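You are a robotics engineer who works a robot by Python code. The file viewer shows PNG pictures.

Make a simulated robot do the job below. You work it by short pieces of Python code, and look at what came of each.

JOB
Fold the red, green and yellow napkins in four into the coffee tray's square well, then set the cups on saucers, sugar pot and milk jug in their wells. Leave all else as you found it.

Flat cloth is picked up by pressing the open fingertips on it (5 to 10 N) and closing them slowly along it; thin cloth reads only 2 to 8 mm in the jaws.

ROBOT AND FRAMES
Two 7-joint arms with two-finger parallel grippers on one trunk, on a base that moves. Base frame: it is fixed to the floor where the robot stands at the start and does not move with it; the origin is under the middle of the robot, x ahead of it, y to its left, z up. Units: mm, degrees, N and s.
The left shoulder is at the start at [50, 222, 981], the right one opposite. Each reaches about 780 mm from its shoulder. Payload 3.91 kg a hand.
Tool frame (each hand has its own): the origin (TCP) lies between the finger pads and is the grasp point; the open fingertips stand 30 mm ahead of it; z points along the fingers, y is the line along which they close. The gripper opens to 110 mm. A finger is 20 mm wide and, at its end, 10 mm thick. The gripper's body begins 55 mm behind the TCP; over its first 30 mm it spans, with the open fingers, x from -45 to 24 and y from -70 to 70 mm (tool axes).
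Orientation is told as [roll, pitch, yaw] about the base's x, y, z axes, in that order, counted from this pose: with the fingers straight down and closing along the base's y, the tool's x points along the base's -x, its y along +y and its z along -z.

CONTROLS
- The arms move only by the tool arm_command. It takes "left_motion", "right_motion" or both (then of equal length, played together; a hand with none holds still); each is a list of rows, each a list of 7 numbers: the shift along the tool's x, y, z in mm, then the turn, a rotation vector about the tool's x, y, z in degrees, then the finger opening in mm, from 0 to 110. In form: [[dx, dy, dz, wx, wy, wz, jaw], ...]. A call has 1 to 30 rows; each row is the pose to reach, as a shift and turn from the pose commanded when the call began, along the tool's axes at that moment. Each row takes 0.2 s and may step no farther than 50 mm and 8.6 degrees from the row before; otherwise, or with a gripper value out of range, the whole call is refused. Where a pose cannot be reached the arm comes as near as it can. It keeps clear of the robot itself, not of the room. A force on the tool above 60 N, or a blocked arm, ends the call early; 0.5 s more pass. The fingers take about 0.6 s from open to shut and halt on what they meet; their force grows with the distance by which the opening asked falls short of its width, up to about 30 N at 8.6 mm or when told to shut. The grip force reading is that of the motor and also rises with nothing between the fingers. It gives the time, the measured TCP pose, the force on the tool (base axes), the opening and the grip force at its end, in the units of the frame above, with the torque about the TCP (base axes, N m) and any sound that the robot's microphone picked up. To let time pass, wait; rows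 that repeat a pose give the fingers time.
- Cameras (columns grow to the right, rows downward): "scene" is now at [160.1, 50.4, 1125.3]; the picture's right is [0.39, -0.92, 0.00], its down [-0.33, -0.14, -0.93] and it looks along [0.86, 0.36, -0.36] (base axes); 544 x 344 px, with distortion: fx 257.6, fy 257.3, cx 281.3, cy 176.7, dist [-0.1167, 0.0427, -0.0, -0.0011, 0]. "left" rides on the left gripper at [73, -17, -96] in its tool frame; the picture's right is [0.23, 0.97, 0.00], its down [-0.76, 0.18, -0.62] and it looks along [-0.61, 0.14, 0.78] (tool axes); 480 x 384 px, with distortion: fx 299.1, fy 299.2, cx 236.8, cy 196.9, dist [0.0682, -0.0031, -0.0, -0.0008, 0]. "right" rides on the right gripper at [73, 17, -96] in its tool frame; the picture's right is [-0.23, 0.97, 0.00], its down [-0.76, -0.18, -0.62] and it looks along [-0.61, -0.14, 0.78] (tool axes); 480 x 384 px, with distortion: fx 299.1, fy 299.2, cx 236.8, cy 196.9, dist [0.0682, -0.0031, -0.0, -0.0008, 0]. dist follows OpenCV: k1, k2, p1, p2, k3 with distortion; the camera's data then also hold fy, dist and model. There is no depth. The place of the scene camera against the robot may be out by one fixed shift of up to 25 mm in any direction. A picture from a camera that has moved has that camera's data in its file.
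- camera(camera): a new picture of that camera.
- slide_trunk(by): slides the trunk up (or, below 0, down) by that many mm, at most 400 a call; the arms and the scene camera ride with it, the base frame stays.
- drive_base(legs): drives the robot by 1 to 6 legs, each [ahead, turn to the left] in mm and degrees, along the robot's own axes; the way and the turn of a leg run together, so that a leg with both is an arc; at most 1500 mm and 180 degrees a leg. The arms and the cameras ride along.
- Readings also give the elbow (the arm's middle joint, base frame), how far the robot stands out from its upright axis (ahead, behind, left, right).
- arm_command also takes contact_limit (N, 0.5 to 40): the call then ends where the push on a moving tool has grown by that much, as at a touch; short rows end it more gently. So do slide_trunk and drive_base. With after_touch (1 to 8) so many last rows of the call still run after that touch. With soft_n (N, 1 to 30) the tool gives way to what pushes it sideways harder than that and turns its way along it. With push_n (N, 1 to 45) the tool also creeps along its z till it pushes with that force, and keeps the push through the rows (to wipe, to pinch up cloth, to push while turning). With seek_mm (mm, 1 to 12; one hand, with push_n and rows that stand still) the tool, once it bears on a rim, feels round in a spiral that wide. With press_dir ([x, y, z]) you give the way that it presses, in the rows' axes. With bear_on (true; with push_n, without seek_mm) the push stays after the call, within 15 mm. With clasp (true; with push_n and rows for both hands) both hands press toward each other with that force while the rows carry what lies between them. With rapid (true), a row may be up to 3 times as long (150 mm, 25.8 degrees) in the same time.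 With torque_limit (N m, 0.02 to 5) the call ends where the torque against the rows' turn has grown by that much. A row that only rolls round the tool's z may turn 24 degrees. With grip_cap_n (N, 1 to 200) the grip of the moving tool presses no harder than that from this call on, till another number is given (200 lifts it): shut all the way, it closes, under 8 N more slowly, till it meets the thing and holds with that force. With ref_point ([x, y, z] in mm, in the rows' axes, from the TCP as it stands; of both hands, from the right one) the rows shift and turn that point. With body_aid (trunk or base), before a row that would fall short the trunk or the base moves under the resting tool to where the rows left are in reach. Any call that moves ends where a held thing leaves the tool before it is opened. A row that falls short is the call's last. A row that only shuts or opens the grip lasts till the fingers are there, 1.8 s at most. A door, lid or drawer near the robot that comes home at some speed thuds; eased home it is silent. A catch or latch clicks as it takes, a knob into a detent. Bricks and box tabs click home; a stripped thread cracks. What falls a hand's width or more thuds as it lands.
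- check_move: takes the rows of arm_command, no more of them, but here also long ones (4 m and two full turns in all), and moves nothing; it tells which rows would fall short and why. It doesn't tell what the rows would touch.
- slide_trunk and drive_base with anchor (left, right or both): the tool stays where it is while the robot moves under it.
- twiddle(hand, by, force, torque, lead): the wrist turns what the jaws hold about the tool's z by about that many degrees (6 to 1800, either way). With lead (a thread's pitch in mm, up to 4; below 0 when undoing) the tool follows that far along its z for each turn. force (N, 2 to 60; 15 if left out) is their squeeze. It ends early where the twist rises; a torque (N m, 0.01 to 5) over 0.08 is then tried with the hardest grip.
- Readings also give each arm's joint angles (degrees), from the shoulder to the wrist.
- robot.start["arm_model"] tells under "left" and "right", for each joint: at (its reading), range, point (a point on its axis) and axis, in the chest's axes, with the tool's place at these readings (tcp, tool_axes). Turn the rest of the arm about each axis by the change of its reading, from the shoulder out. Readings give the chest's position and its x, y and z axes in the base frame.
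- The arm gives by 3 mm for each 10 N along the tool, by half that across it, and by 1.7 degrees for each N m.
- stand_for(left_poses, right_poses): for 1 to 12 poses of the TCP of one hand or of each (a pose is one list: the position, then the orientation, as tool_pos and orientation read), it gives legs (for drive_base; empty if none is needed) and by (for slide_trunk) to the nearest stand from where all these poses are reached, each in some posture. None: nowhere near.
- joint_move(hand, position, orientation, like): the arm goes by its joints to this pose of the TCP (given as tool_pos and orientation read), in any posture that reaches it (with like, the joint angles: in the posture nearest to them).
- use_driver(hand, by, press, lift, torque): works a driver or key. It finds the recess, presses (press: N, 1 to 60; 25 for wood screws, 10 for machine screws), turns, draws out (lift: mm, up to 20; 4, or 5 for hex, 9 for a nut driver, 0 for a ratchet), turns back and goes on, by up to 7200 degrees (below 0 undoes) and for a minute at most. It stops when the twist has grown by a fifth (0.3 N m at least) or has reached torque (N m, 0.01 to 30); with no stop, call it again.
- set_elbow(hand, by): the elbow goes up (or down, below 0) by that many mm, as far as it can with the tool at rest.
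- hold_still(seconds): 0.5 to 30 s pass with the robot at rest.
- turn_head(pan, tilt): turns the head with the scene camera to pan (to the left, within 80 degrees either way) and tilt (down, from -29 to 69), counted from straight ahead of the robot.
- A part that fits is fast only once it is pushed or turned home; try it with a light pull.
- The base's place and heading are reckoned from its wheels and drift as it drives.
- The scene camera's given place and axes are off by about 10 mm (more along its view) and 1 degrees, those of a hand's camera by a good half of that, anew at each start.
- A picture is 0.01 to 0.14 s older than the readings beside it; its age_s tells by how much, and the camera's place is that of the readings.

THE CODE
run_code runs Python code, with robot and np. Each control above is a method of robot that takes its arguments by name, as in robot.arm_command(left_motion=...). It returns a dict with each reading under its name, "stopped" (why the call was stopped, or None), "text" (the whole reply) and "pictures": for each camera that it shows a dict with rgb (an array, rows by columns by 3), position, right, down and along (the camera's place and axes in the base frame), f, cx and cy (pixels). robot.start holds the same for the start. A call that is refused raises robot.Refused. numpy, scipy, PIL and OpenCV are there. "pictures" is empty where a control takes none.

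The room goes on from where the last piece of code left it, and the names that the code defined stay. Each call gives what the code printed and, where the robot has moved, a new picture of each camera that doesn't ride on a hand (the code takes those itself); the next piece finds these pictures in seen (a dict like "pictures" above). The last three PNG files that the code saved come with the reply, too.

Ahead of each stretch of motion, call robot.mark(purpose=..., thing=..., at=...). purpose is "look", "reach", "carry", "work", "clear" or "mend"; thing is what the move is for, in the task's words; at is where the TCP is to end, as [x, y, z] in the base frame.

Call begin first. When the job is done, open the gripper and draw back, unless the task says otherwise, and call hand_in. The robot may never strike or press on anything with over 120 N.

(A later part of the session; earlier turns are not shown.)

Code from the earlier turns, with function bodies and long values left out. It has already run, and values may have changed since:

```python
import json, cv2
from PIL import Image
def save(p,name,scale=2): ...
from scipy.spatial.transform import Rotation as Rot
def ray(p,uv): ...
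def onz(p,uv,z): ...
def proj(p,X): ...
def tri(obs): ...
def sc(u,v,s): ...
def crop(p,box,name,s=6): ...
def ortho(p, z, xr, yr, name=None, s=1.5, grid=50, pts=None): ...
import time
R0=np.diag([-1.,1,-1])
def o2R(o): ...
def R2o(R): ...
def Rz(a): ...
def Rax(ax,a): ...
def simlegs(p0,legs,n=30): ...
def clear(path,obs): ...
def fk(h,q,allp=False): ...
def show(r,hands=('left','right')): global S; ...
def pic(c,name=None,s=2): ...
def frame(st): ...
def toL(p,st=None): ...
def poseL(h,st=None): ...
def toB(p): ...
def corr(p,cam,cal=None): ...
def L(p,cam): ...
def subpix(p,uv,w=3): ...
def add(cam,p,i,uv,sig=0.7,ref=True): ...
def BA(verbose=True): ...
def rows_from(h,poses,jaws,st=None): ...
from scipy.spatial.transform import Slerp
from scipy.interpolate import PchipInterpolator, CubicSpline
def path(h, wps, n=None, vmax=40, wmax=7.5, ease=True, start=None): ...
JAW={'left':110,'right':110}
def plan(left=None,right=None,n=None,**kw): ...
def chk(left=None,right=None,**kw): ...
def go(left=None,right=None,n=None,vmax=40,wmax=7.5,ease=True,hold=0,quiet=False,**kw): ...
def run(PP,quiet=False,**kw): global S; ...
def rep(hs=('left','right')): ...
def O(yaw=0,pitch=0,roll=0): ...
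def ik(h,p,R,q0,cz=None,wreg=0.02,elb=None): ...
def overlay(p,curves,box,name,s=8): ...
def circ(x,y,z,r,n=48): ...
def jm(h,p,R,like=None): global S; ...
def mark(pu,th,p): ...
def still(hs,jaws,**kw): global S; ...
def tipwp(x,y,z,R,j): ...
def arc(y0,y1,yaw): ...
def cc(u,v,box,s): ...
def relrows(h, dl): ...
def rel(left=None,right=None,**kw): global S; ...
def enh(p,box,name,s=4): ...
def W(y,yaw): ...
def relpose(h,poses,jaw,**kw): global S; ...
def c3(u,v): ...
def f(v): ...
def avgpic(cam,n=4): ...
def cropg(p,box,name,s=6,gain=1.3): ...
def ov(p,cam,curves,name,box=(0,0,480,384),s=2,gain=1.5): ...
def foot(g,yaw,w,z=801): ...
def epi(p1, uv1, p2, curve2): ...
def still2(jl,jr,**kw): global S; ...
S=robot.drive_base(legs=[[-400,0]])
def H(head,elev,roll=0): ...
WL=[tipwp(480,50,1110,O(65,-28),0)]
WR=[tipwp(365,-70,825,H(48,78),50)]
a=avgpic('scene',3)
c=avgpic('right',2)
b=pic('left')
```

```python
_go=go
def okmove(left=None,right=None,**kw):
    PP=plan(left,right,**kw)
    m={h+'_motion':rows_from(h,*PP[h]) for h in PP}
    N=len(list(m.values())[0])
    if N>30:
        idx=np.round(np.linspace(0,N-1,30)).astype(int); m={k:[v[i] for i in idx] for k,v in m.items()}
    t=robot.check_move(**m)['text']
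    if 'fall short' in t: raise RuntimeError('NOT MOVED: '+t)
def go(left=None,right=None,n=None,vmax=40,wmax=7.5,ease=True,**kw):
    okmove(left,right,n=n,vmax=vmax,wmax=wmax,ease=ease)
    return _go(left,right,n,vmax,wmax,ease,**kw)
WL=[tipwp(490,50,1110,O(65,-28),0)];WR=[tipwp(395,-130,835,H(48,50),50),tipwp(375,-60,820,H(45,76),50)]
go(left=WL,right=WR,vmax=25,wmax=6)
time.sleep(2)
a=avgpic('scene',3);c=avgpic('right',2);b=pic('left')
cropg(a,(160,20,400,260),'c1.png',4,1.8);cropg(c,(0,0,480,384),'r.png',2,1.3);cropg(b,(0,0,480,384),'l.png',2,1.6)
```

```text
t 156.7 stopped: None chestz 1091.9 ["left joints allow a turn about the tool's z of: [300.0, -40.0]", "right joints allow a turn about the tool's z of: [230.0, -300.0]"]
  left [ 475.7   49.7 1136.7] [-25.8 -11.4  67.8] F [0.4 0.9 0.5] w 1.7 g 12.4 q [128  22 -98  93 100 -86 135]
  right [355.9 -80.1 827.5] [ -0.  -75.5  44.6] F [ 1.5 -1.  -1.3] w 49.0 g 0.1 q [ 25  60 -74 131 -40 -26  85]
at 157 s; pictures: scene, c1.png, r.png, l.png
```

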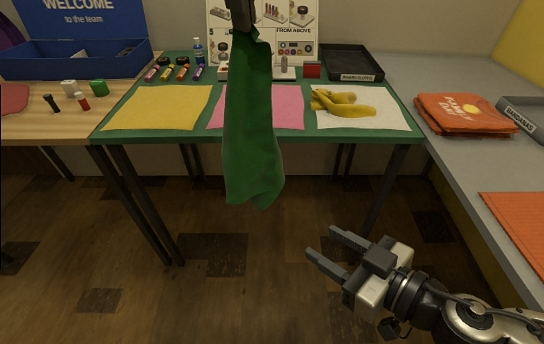

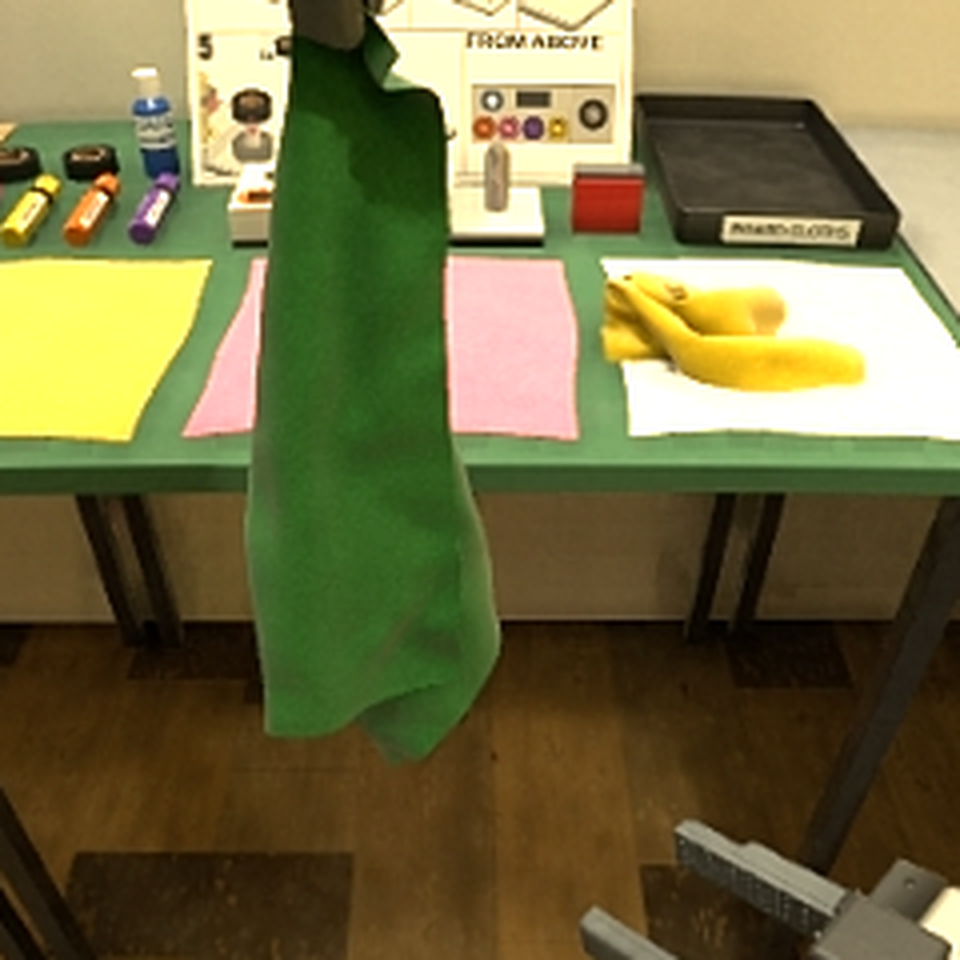

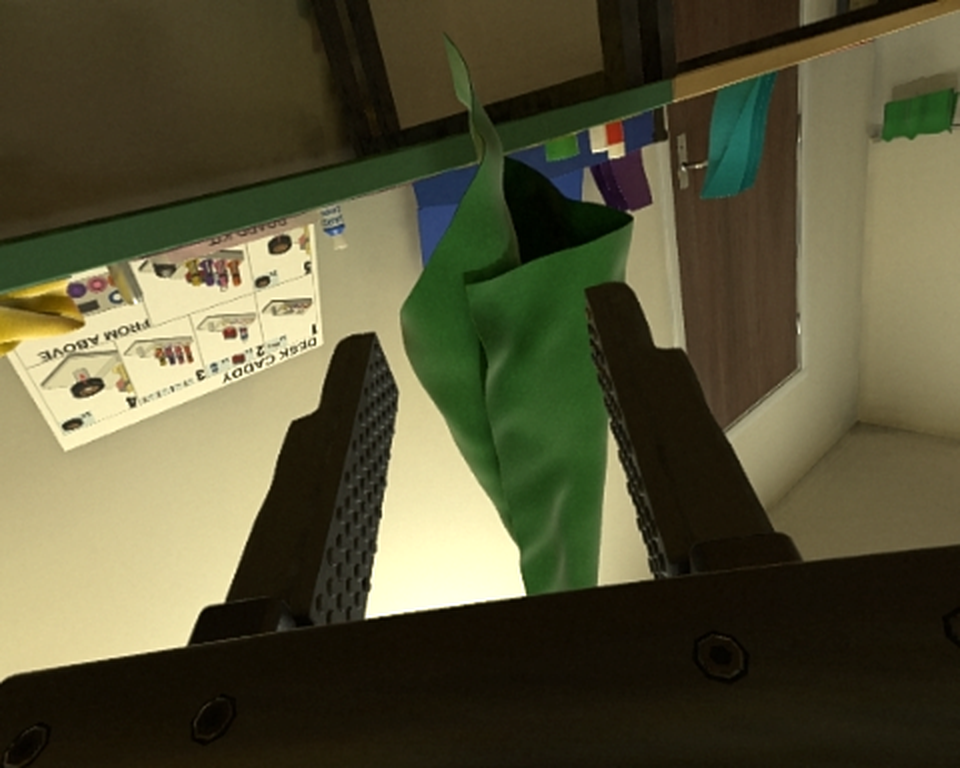

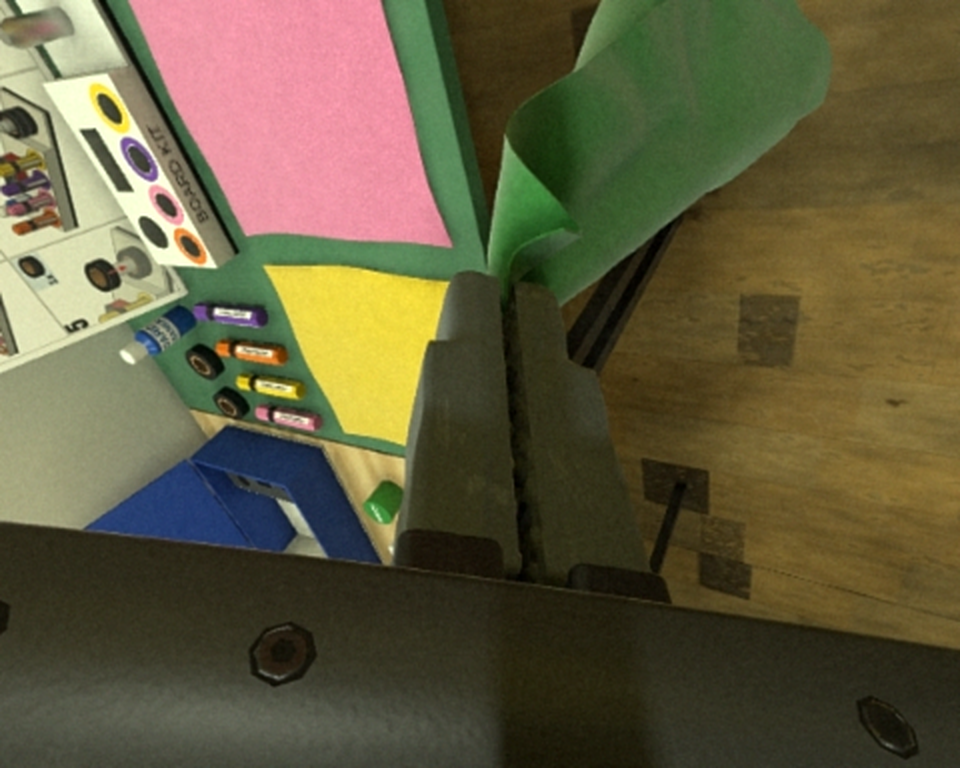

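```python
aL=L(a,'scene');cL=L(c,'right')
cropg(a,(215,130,295,220),'c1.png',11,2.2);cropg(c,(180,10,340,260),'c2.png',4,1.8)
enh2=lambda p,box,name,s:Image.fromarray(cv2.resize(np.clip(128+(lambda g:g-cv2.GaussianBlur(g,(0,0),6))(cv2.GaussianBlur(p['rgb'][box[1]:box[3],box[0]:box[2],1].astype('f4'),(0,0),.6))*9,0,255).astype('u1'),None,fx=s,fy=s,interpolation=cv2.INTER_CUBIC)).save(name)
enh2(a,(215,130,295,220),'c3.png',11)
```

```text
at 157 s; pictures: c1.png, c2.png, c3.png
```

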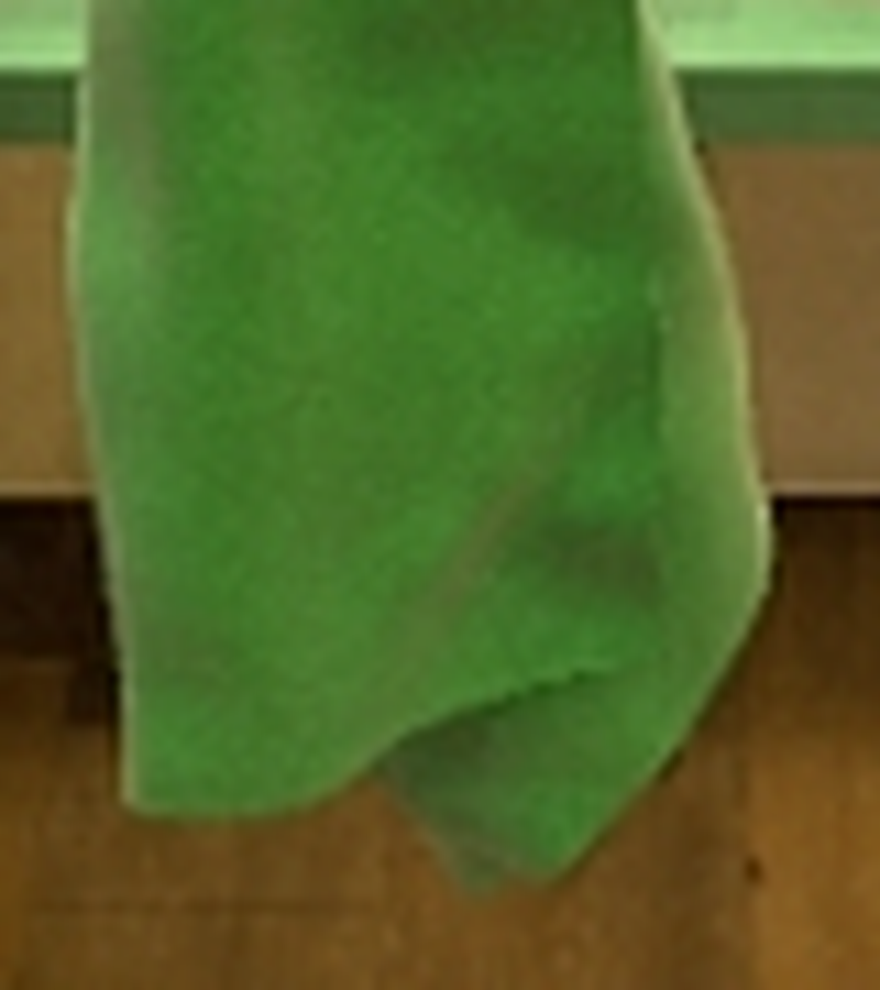

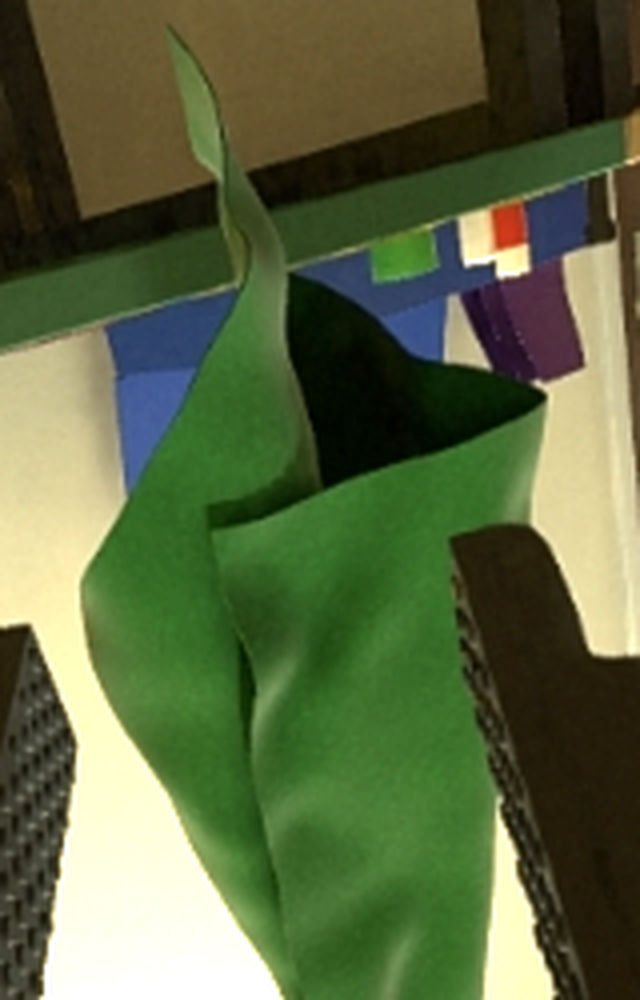

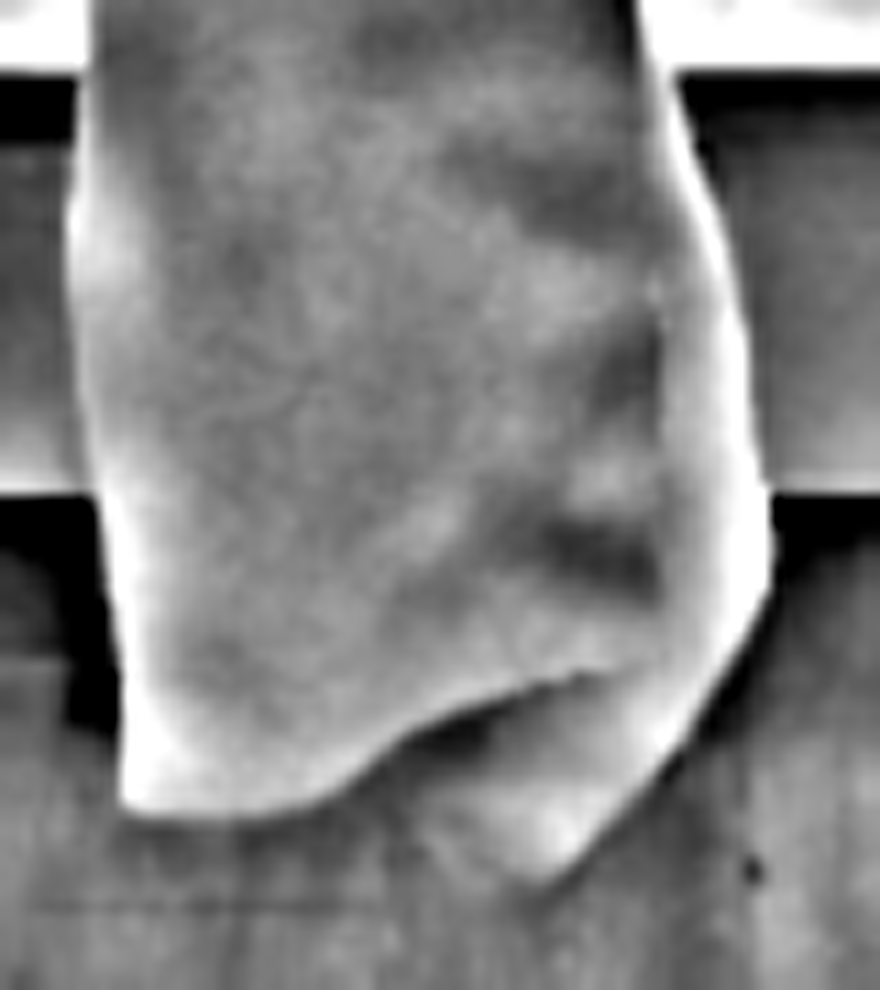

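```python
sA=lambda u,v:cc(u,v,(215,130),11);sC=lambda u,v:cc(u,v,(180,10),4)
print('D',tri([(aL,sA(655,662)),(cL,sC(211,531))]))
print('fold',tri([(aL,sA(125,805)),(cL,sC(546,396))]))
print('C',tri([(aL,sA(480,895)),(cL,sC(167,25))]),tri([(aL,sA(550,882)),(cL,sC(167,25))]))
print('lobe',tri([(aL,sA(772,570)),(cL,sC(82,585))]))
low=[sA(*u) for u in[(655,662),(560,682),(450,718),(380,760),(300,808),(220,820),(125,805)]]
for u in[(270,512),(322,490),(380,467),(440,450),(500,425)]:print(epi(cL,sC(*u),aL,low))
up=[sA(*u) for u in[(658,662),(662,560),(662,400),(655,280),(640,100),(635,0)]]
for u in[(220,590),(245,645),(250,740),(275,850)]:print('up',epi(cL,sC(*u),aL,up))
```

```text
D (array([470.1,  14.4, 831.2]), [3.6, 3.6])
fold (array([443.2, 101.6, 826.4]), [4.6, 4.6])
C (array([493. ,  51.6, 734.7]), [3.4, 3.4]) (array([488.4,  41. , 738.4]), [2.1, 2.1])
lobe (array([488.7,  -7.2, 835.6]), [5.4, 5.4])
(array([464.6,  22.9, 831.9]), [0.0, 0.0])
(array([461. ,  35.8, 831.1]), [0.1, 0.1])
(array([455.7,  49.4, 830.2]), [0.1, 0.1])
(array([447.5,  60.4, 829.7]), [0.1, 0.1])
(array([439.6,  71.9, 827.8]), [0.1, 0.1])
up (array([479.4,  16.1, 848.3]), [0.0, 0.0])
up (array([474.5,  15.8, 861.1]), [0.1, 0.1])
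up (array([481.4,  16.1, 886.8]), [0.1, 0.1])
up (array([484.1,  17.7, 919.5]), [0.0, 0.0])
at 157 s; pictures: none, as the robot has not moved
```

```python
G=np.array([457.5,43.5,830.5])
Rg=H(23,145,-90);print(np.round(Rg,2))
for roll in(90,-90):
    Rg=H(23,145,roll);print(roll,Rg[:,0])
    pre=G-45*Rg[:,2]
    W=[tipwp(400,-20,790,H(35,110,roll/2),44),tipwp(*pre,Rg,36),tipwp(*(G+22*Rg[:,2]),Rg,36)]
    chk(right=W)
    print(ik('right',W[-1][0],Rg,S['right_joint angles']))
```

```text
[[ 0.4  0.8  0.5]
 [-0.9  0.3  0.2]
 [-0.  -0.6  0.8]]
90 [-0.4  0.9 -0. ]
19 right hand would fall short: row 8, 9, 10, 11, 12, 13, 14, 15, 16, 17, 18, 19 (row 8: joint 7 at its end (1 is at the shoulder); short by 4.0 mm and 4.0 degrees; another posture of the arm reaches the last pose; with body_aid the robot looks for a place from which the rows are in reach)
(array([ 20.7, -10.3, -43.7,  38.8,  17.9,  85.3,  74.9]), np.float64(0.10758423031965245), array([ 166.1, -155.4, -266.5]))
-90 [ 0.4 -0.9 -0. ]
21 every row is in reach
(array([  36.1,   -4. ,  -91.6,   38.7, -112.7,  -96.9,   62.4]), np.float64(0.08590820606045718), array([ 223.7, -181.3, -238.9]))
at 157 s; pictures: scene
```

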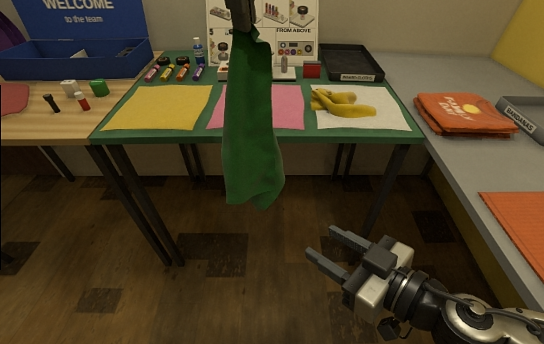

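```python
mark('reach','green napkin',G)
Rg=H(23,145,-90);pre=G-35*Rg[:,2]
go(right=[tipwp(395,-20,790,H(35,110,-45),44),tipwp(*pre,Rg,36)],vmax=30)
time.sleep(1)
a=avgpic('scene',3);c=avgpic('right',2)
cropg(a,(200,120,320,260),'c1.png',7,2.0);cropg(c,(0,0,480,384),'r.png',2,1.4)
```

```text
t 159.7 stopped: stopped in row 10 (right hand): the arm was blocked (forearm on something outside); the commanded pose is now the measured one chestz 1091.6 ["right joints allow a turn about the tool's z of: [70.0, -300.0]", 'the right forearm leant on something, up to 32 N', 'hardest press of base, trunk or arm so far: 32 N', 'stops so far: 1', 'stopped in row 10 (right hand): the arm was blocked (forearm on something outside); the commanded pose is now the measured one']
  right [368.8 -43.3 778.3] [-114.4  -45.8  143.3] F [ 2.2  0.8 -1. ] w 43.1 g 0.1 q [  14   37  -76   98 -114  -51   98]
at 160 s; hardest press of base, trunk or arm so far: 32 N; pictures: scene, c1.png, r.png
```

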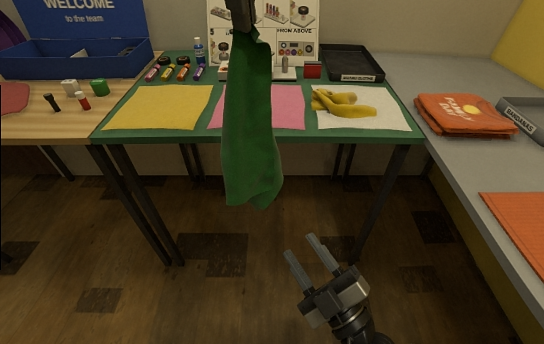

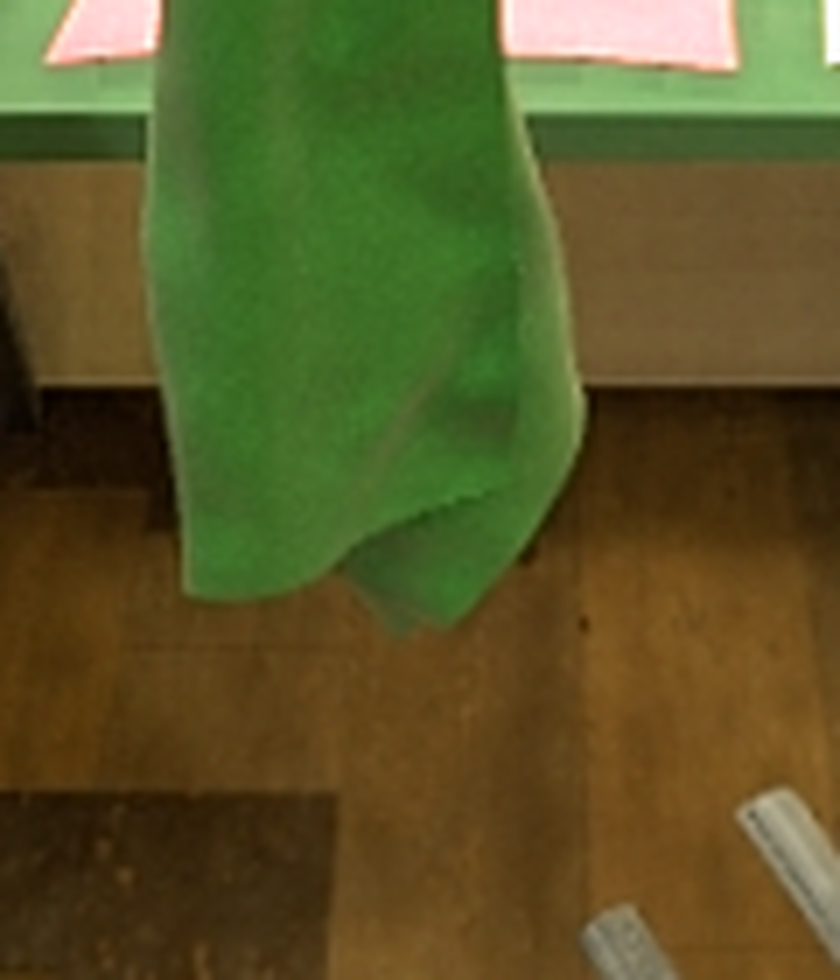

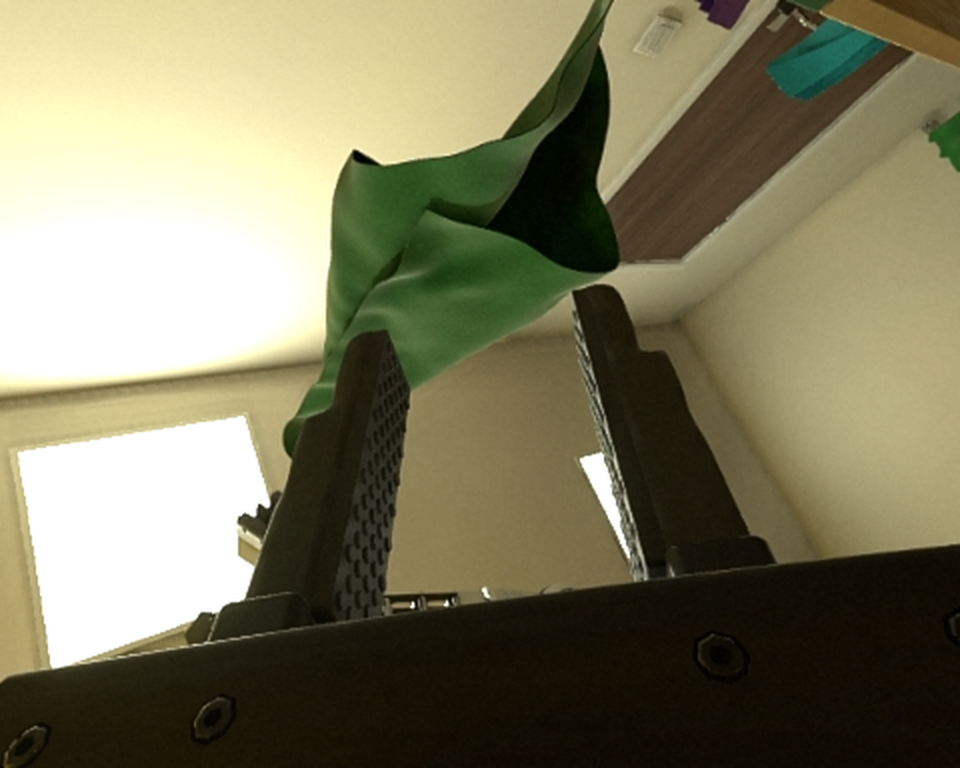

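```python
def elbL(h):
    c_,hd=frame(S);return Rz(-hd)@(np.array(S[h+'_elbow'])-c_)
print(elbL('right'),fk('right',S['right_joint angles'],True)[2]+[0,0,S['chest position'][2]])
print(onz(L(a,'scene'),[(478,193),(540,268),(425,140)],800))
print(S['trunk travel left (down, up)'])
```

```text
[ 116.4 -386.5  850. ] [[  50.  -157.8 1091.6]
 [  50.  -222.2 1091.6]
 [  67.2 -275.6 1022.1]
 [ 114.9 -384.5  850. ]
 [ 151.8 -315.3  797.7]
 [ 219.7 -147.6  722.5]
 [ 262.7 -117.2  738.4]]
[[ 489.7 -421.3  800. ]
 [ 320.9 -439.4  800. ]
 [ 673.1 -373.3  800. ]]
[-334.0, 149.0]
at 160 s; hardest press of base, trunk or arm so far: 32 N; pictures: none, as the robot has not moved
```

```python
mark('mend','green napkin',(369,-43,918))
S=robot.slide_trunk(by=140);rep();print(elbL('right'))
time.sleep(1)
a=avgpic('scene',3);c=avgpic('right',2)
cropg(a,(200,120,320,260),'c1.png',7,2.0);cropg(c,(150,0,330,180),'r.png',5,1.6)
```

```text
t 162.0 stopped: None chestz 1231.7 ['the right forearm leant on something, up to 34 N', 'hardest press of base, trunk or arm so far: 34 N', 'stops so far: 1']
  left [ 475.3   50.  1275.9] [-25.8 -11.4  67.8] F [-0.6  0.3  0.4] w 1.7 g 12.7 q [128  22 -98  93  99 -86 135]
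  right [368.6 -42.5 917.7] [-114.6  -46.   143.4] F [ 2.6 -0.1 -1.5] w 43.1 g 0.0 q [  14   37  -76   98 -114  -51   98]
[ 115.4 -384.6  990. ]
at 163 s; hardest press of base, trunk or arm so far: 34 N; pictures: scene, c1.png, r.png
```

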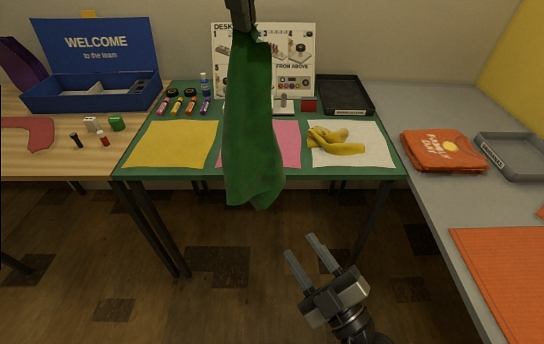

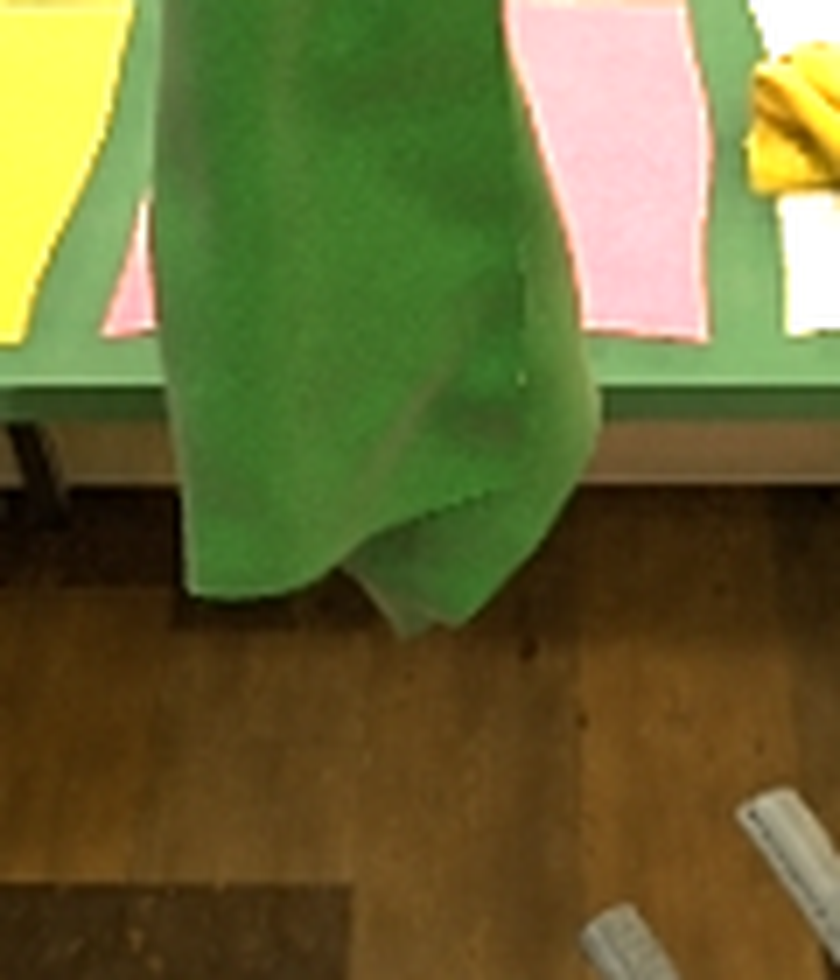

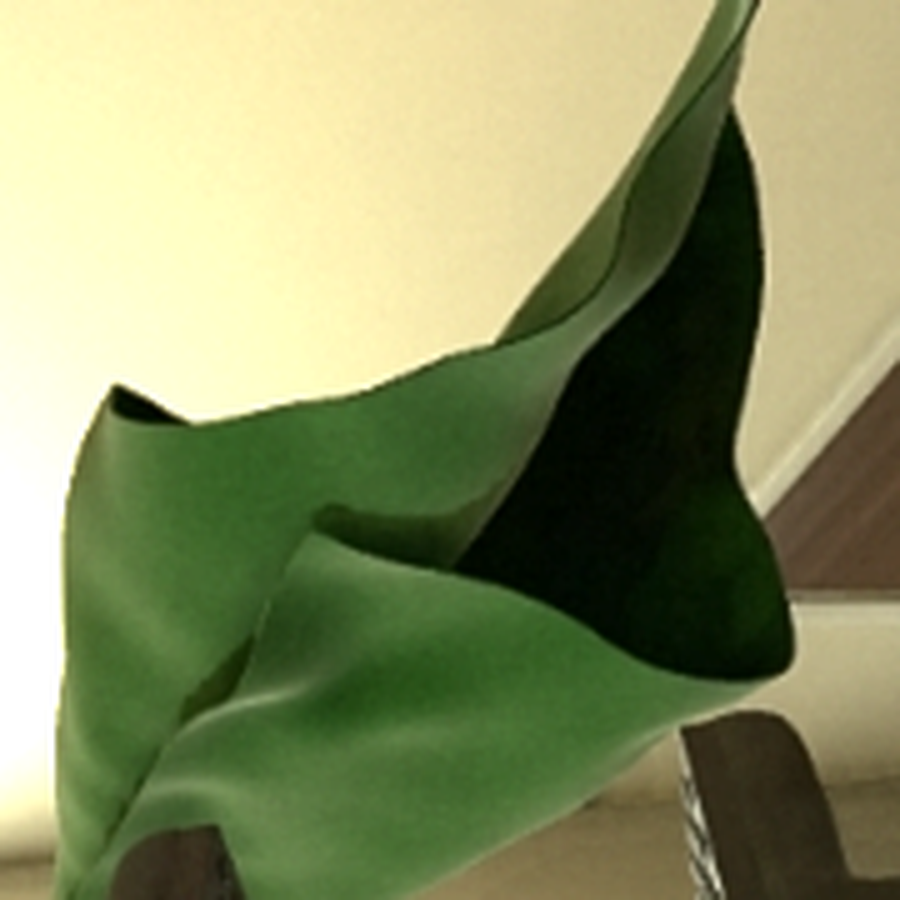

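```python
aL=L(a,'scene');cL=L(c,'right')
sA=lambda u,v:cc(u,v,(200,120),7);sC=lambda u,v:cc(u,v,(150,0),5)
print('D',tri([(aL,sA(520,487)),(cL,sC(312,531))]))
low=[sA(*u) for u in[(520,487),(450,505),(385,532),(340,568),(280,595),(230,600),(190,592)]]
for u in[(380,556),(450,571),(520,592),(590,632),(660,668),(720,681)]:print(epi(cL,sC(*u),aL,low))
G=np.array([457.5,43.5,970.5])
pre=G-32*Rg[:,2]
mark('reach','green napkin',G)
go(right=[tipwp(*pre,Rg,36)],vmax=25);print(elbL('right'))
time.sleep(.5)
a=avgpic('scene',3);c=avgpic('right',2)
cropg(a,(200,120,320,260),'c1.png',7,2.0);cropg(c,(0,0,480,384),'r.png',2,1.4)
```

```text
D (array([472.6,  15.2, 968.8]), [3.1, 3.1])
(array([468.5,  22.1, 969.1]), [0.1, 0.1])
(array([465.1,  33.4, 968.4]), [0.0, 0.0])
(array([460.1,  44.3, 967.5]), [0.0, 0.0])
(array([452.2,  55.1, 968. ]), [0.0, 0.0])
(array([443.3,  64.1, 966.5]), [0.1, 0.1])
(array([438.8,  73.8, 964.8]), [0.1, 0.1])
t 166.1 stopped: None chestz 1231.1 ["right joints allow a turn about the tool's z of: [100.0, -40.0]", 'hardest press of base, trunk or arm so far: 34 N', 'stops so far: 1']
  right [424.3  29.6 920. ] [-145.     0.2  113. ] F [1.1 1.9 0.4] w 36.1 g 0.1 q [  27   -9  -75   25 -132 -101   71]
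[ 186.3 -155.4  974. ]
at 166 s; hardest press of base, trunk or arm so far: 34 N; pictures: scene, c1.png, r.png
```

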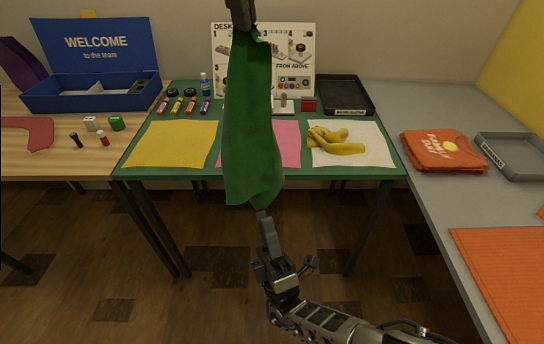

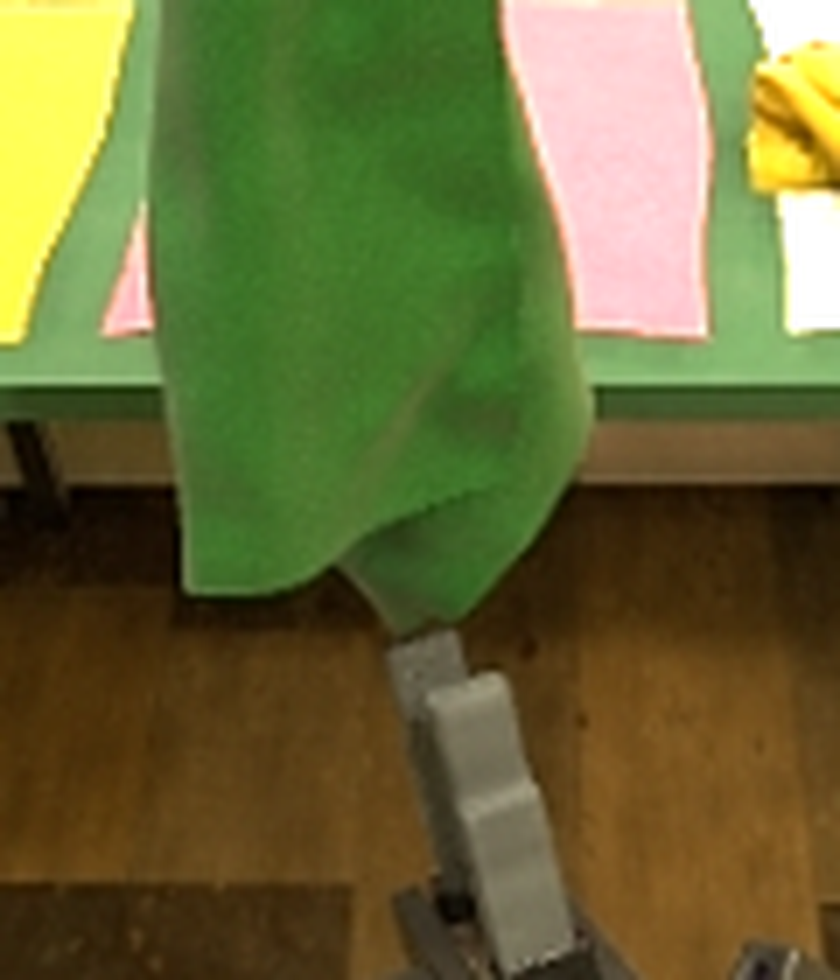

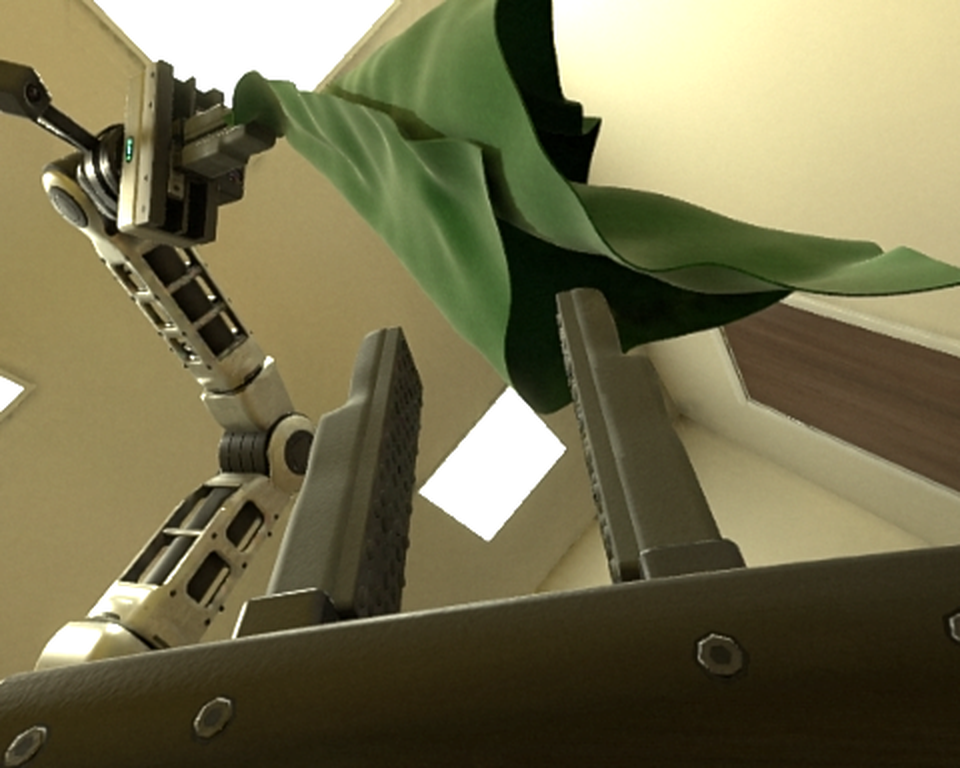

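```python
cprev=cL;cL=L(c,'right');aL=L(a,'scene')
pr,Rr=poseL('right');T=lambda X:Rr.T@(np.array(X)-pr)
D,e=tri([(cprev,sC(312,531)),(cL,sc(481,146,2))]);print(D,e,T(D))
D2,e=tri([(aL,sA(515,485)),(cL,sc(481,146,2))]);print(D2,e,T(D2))
low=[sA(*u) for u in[(515,485),(450,505),(385,530),(340,565),(280,590),(230,597),(188,590)]]
for u in[(488,180),(497,218),(509,260),(511,300),(505,345)]:
    X=epi(cL,sc(*u,2),aL,low)[0];print(X,T(X))
lobeprev=[sC(*u) for u in[(450,571),(510,480),(570,370),(660,270),(720,140)]]
for u in[(500,218),(545,240),(600,255),(660,277)]:
    X,e=epi(cL,sc(*u,2),cprev,lobeprev);print('lobe',X,e,T(X))
```

```text
[480.8  18.8 977.1] [0.2, 0.2] [32.2  6.4 74.1]
[475.2  16.1 966.2] [3.5, 3.5] [32.4  7.6 61.6]
[472.7  19.8 966. ] [28.1  7.  61. ]
[468.9  29.1 965.8] [18.   7.2 60.9]
[464.5  40.5 964.8] [ 5.9  8.1 60.4]
[458.3  51.  965.5] [-6.2  6.3 60. ]
[448.5  60.6 965.7] [-18.9   1.9  57.2]
lobe [473.1  39.8 976.8] [2.1, 2.1] [ 9.9  7.5 74.5]
lobe [478.1  48.6 968.4] [0.0, 0.0] [ 3.7 18.9 72.3]
lobe [478.3  47.  945.6] [0.0, 0.0] [ 5.2 31.5 53.3]
lobe [480.8  52.5 930.1] [0.0, 0.0] [ 1.1 44.1 43.2]
at 166 s; hardest press of base, trunk or arm so far: 34 N; pictures: none, as the robot has not moved
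```

```python
go(right=[(pr+Rr@np.array([-6,2,25]),Rr,38),(pr+Rr@np.array([-6,2,62]),Rr,38)],vmax=12)
time.sleep(.5)
a=avgpic('scene',2);c=avgpic('right',2)
cropg(a,(200,120,320,260),'c1.png',7,2.0);cropg(c,(0,0,480,384),'r.png',2,1.6)
```

```text
t 168.0 stopped: None chestz 1231.1 ["right joints allow a turn about the tool's z of: [110.0, -160.0]", 'hardest press of base, trunk or arm so far: 34 N', 'stops so far: 1']
  right [455.4  50.1 969.4] [-145.     0.1  113. ] F [ 0.9  0.8 -0.1] w 38.9 g 0.1 q [  30   -6  -74   39 -130  -91   65]
at 168 s; hardest press of base, trunk or arm so far: 34 N; pictures: scene, c1.png, r.png
```

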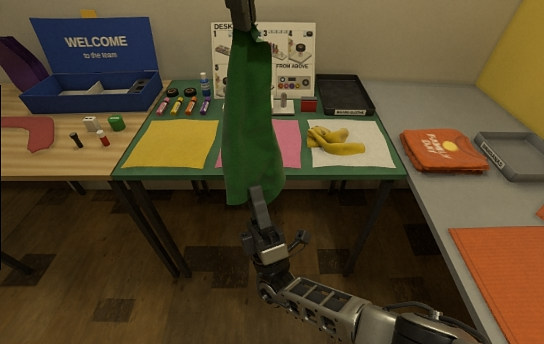

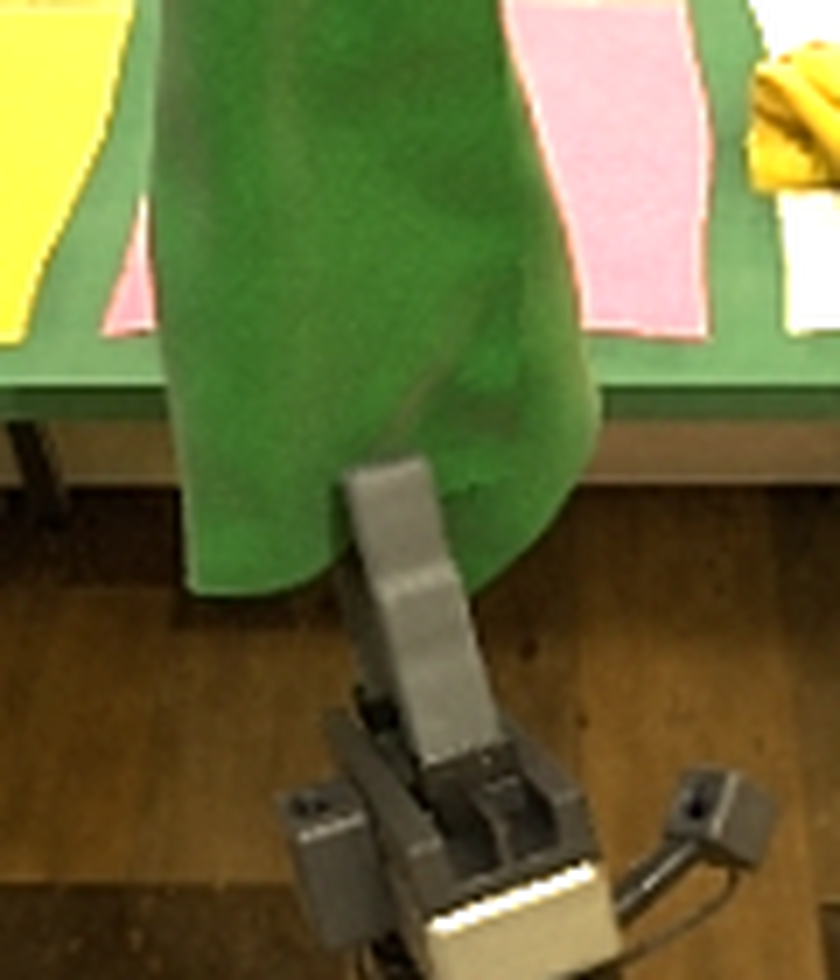

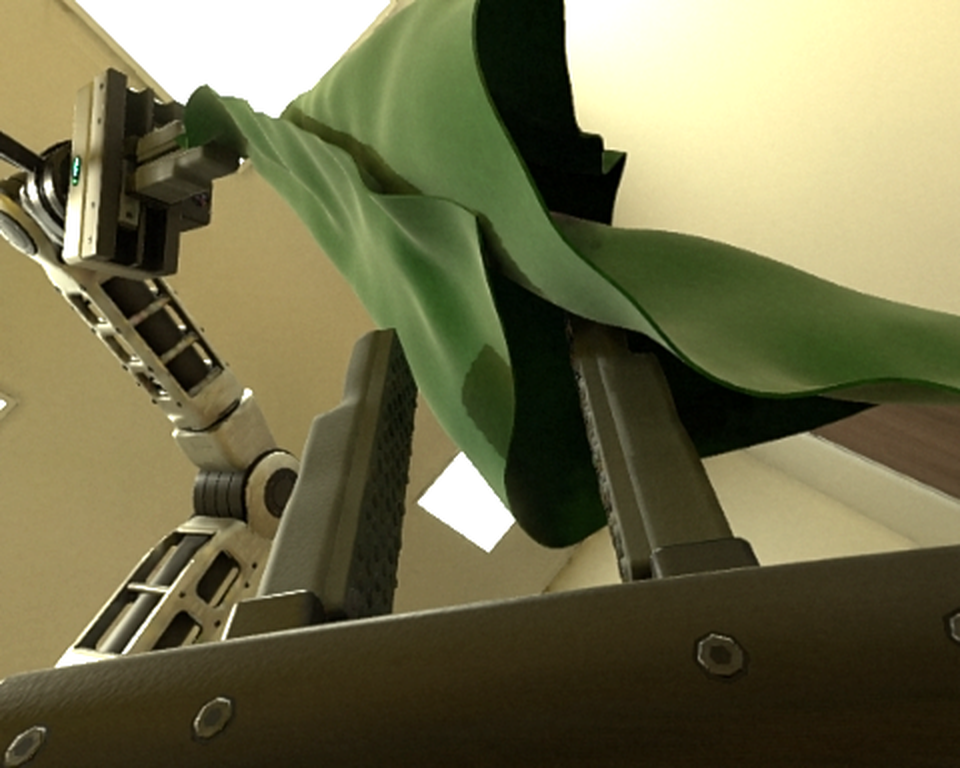

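```python
mark('work','green napkin',poseL('right')[0])
S=robot.arm_command(right_motion=[[0,0,3,0,0,0,28],[0,0,5,0,0,0,16],[0,0,5,0,0,0,0],[0,0,5,0,0,0,0]]);JAW['right']=0;rep(['right'])
c=avgpic('right',1);cropg(c,(0,0,480,384),'r.png',2,1.6)
```

```text
t 169.6 stopped: None chestz 1231.1 ["right joints allow a turn about the tool's z of: [110.0, -160.0]", 'hardest press of base, trunk or arm so far: 34 N', 'stops so far: 1']
  right [458.2  51.2 973.4] [-144.9    0.2  113. ] F [ 0.7  0.3 -0.1] w 1.7 g 29.7 q [  31   -5  -74   40 -130  -90   65]
at 170 s; hardest press of base, trunk or arm so far: 34 N; pictures: scene, r.png
```

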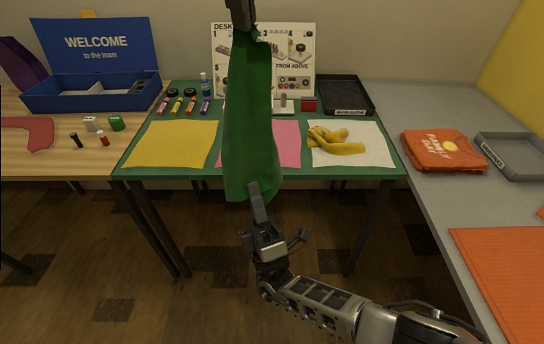

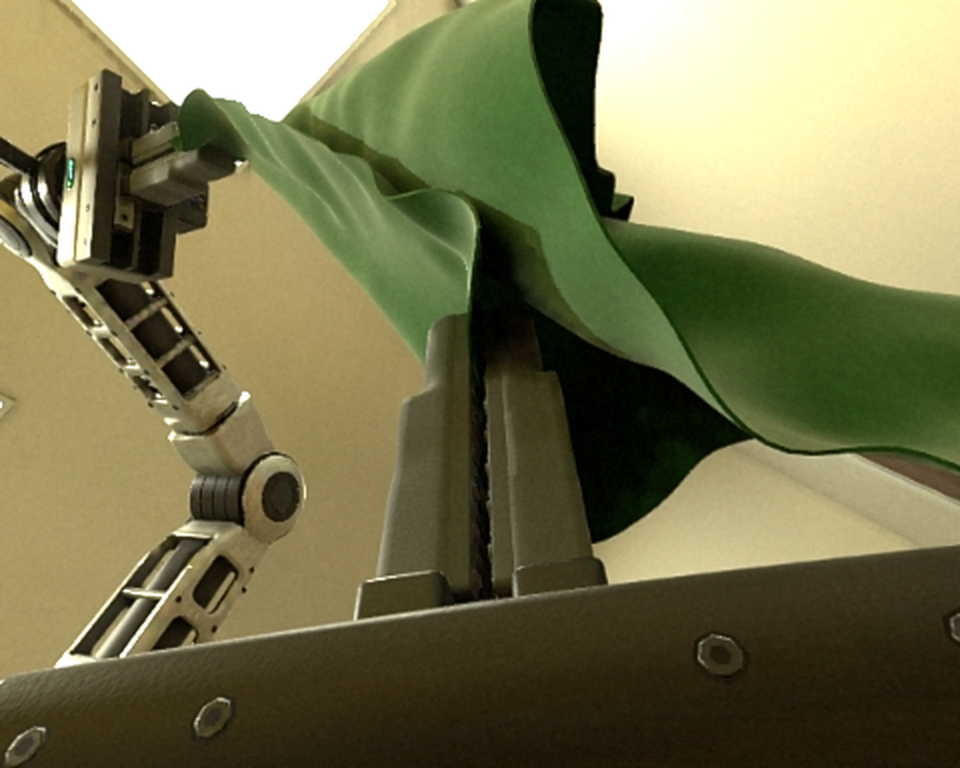

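```python
def tipof(h): p,R=poseL(h);return p+30*R[:,2]
print(tipof('left'),tipof('right'),np.linalg.norm(tipof('left')-tipof('right')))
Rl0=poseL('left')[1];Rr0=poseL('right')[1]
Rl1=Rax([1,0,0],-20)@O(90,-8);Rr1=Rz(-20)@Rax([1,0,0],58)@O(-90)
def sl(Ra,Rb,t): return Slerp([0,1],Rot.from_matrix([Ra,Rb]))(t).as_matrix()
WL=[];WR=[]
for t in np.linspace(0,1,7)[1:]:
    th=t*np.pi/2;cen=np.array([482-12*t,54-10*t,1124+26*t]);d=126*np.array([.06*(1-t),np.sin(th),np.cos(th)])
    WL.append(tipwp(*(cen+d),sl(Rl0,Rl1,t),0));WR.append(tipwp(*(cen-d),sl(Rr0,Rr1,t),0))
print(np.degrees(Rot.from_matrix(Rr0.T@Rr1).magnitude()))
# time both hands by the same parameter
def sync(WL,WR,N):
    out={}
    for h,W in(('left',WL),('right',WR)):
        if W is None: continue
        p0,R0_=poseL(h);t=np.linspace(0,1,len(W)+1)
        f=PchipInterpolator(t,np.array([p0]+[w[0] for w in W]),axis=0);s_=Slerp(t,Rot.from_matrix([R0_]+[w[1] for w in W]))
        w=np.ones(N);w[0]=w[-1]=.4;w[1]=w[-2]=.8;u=np.minimum(np.cumsum(w)/w.sum(),1)
        out[h]=([(f(x),s_(x).as_matrix()) for x in u],[float(np.interp(x,t,[JAW[h]]+[w[2] for w in W])) for x in u])
    return out
def chkPP(PP): 
    t=robot.check_move(**{h+'_motion':rows_from(h,*PP[h]) for h in PP})['text'];print(t);return 'fall short' not in t
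PP=sync(WL,WR,24);chkPP(PP)
```

```text
[ 489.5   49.7 1250.1] [474.   58.  997.9] 252.78666767537737
116.23452009831988
right hand would fall short: row 23, 24 (row 23: joint 3, 5 at its end (1 is at the shoulder); short by 7.0 mm and 3.0 degrees; another posture of the arm reaches the last pose; with body_aid the robot looks for a place from which the rows are in reach)
at 170 s; hardest press of base, trunk or arm so far: 34 N; pictures: scene
```

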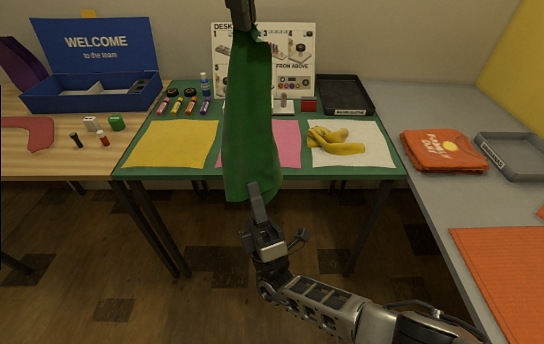

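```python
q0=np.array(S['right_joint angles']);cz=S['chest position'][2]
Rr1=Rz(-20)@Rax([1,0,0],45)@O(-90)
for tip in[(470,-82,1150),(470,-60,1100)]:
    q1,e,el=ik('right',np.array(tip)-30*Rr1[:,2],Rr1,[80,40,-80,90,-70,70,-50]);print(q1,e,el)
    for t in np.linspace(0,1,9):
        p,R,pts=fk('right',q0+(q1-q0)*t,True);tp=p+[0,0,cz]+30*R[:,2]
        print(round(t,2),tp,R[:,2].round(2).tolist(),R[:,0].round(2).tolist(),round(np.linalg.norm(tp-tipof('left'))))
```

```text
[ 88.8  53.  -74.1 108.6 -74.6  60.7 -15.5] 0.011449468131242797 [ 244.7 -448.1    1.4]
0.0 [474.   57.5 997.7] [0.53, 0.23, 0.82] [0.39, -0.92, 0.0] 253
0.12 [ 552.2   50.5 1019.5] [0.63, 0.35, 0.69] [0.3, -0.93, 0.19] 239
0.25 [ 611.5   42.3 1045. ] [0.7, 0.47, 0.54] [0.28, -0.87, 0.4] 239
0.38 [ 647.5   33.9 1071.8] [0.73, 0.58, 0.36] [0.3, -0.75, 0.6] 239
0.5 [ 657.9   24.8 1097.6] [0.71, 0.68, 0.16] [0.35, -0.54, 0.76] 229
0.62 [ 642.2   12.3 1119.7] [0.65, 0.76, -0.05] [0.4, -0.28, 0.87] 204
0.75 [ 602.5   -7.4 1136. ] [0.54, 0.8, -0.28] [0.41, 0.04, 0.91] 170
0.88 [ 543.1  -37.9 1145.8] [0.4, 0.77, -0.5] [0.36, 0.37, 0.85] 146
1.0 [ 470.  -82. 1150.] [0.24, 0.66, -0.71] [0.24, 0.66, 0.71] 167
[ 82.9  50.6 -76.5 110.2 -82.   55.  -13.3] 0.01473150324118363 [ 253.1 -439.7  -20.5]
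0.0 [474.   57.5 997.7] [0.53, 0.23, 0.82] [0.39, -0.92, 0.0] 253
0.12 [ 543.5   55.6 1017. ] [0.62, 0.36, 0.7] [0.32, -0.93, 0.19] 239
0.25 [ 595.5   53.1 1037.7] [0.68, 0.48, 0.55] [0.3, -0.87, 0.4] 237
0.38 [ 626.9   49.8 1057.9] [0.7, 0.6, 0.37] [0.32, -0.74, 0.59] 236
0.5 [ 635.6   44.4 1075.5] [0.68, 0.71, 0.17] [0.36, -0.54, 0.76] 228
0.62 [ 621.7   34.  1088.7] [0.62, 0.78, -0.04] [0.4, -0.27, 0.88] 209
0.75 [ 586.8   15.1 1096.8] [0.52, 0.81, -0.27] [0.41, 0.05, 0.91] 185
0.88 [ 534.6  -15.6 1099.9] [0.39, 0.78, -0.5] [0.36, 0.37, 0.86] 170
1.0 [ 470.  -60. 1100.] [0.24, 0.66, -0.71] [0.24, 0.66, 0.71] 187
at 170 s; hardest press of base, trunk or arm so far: 34 N; pictures: none, as the robot has not moved
```

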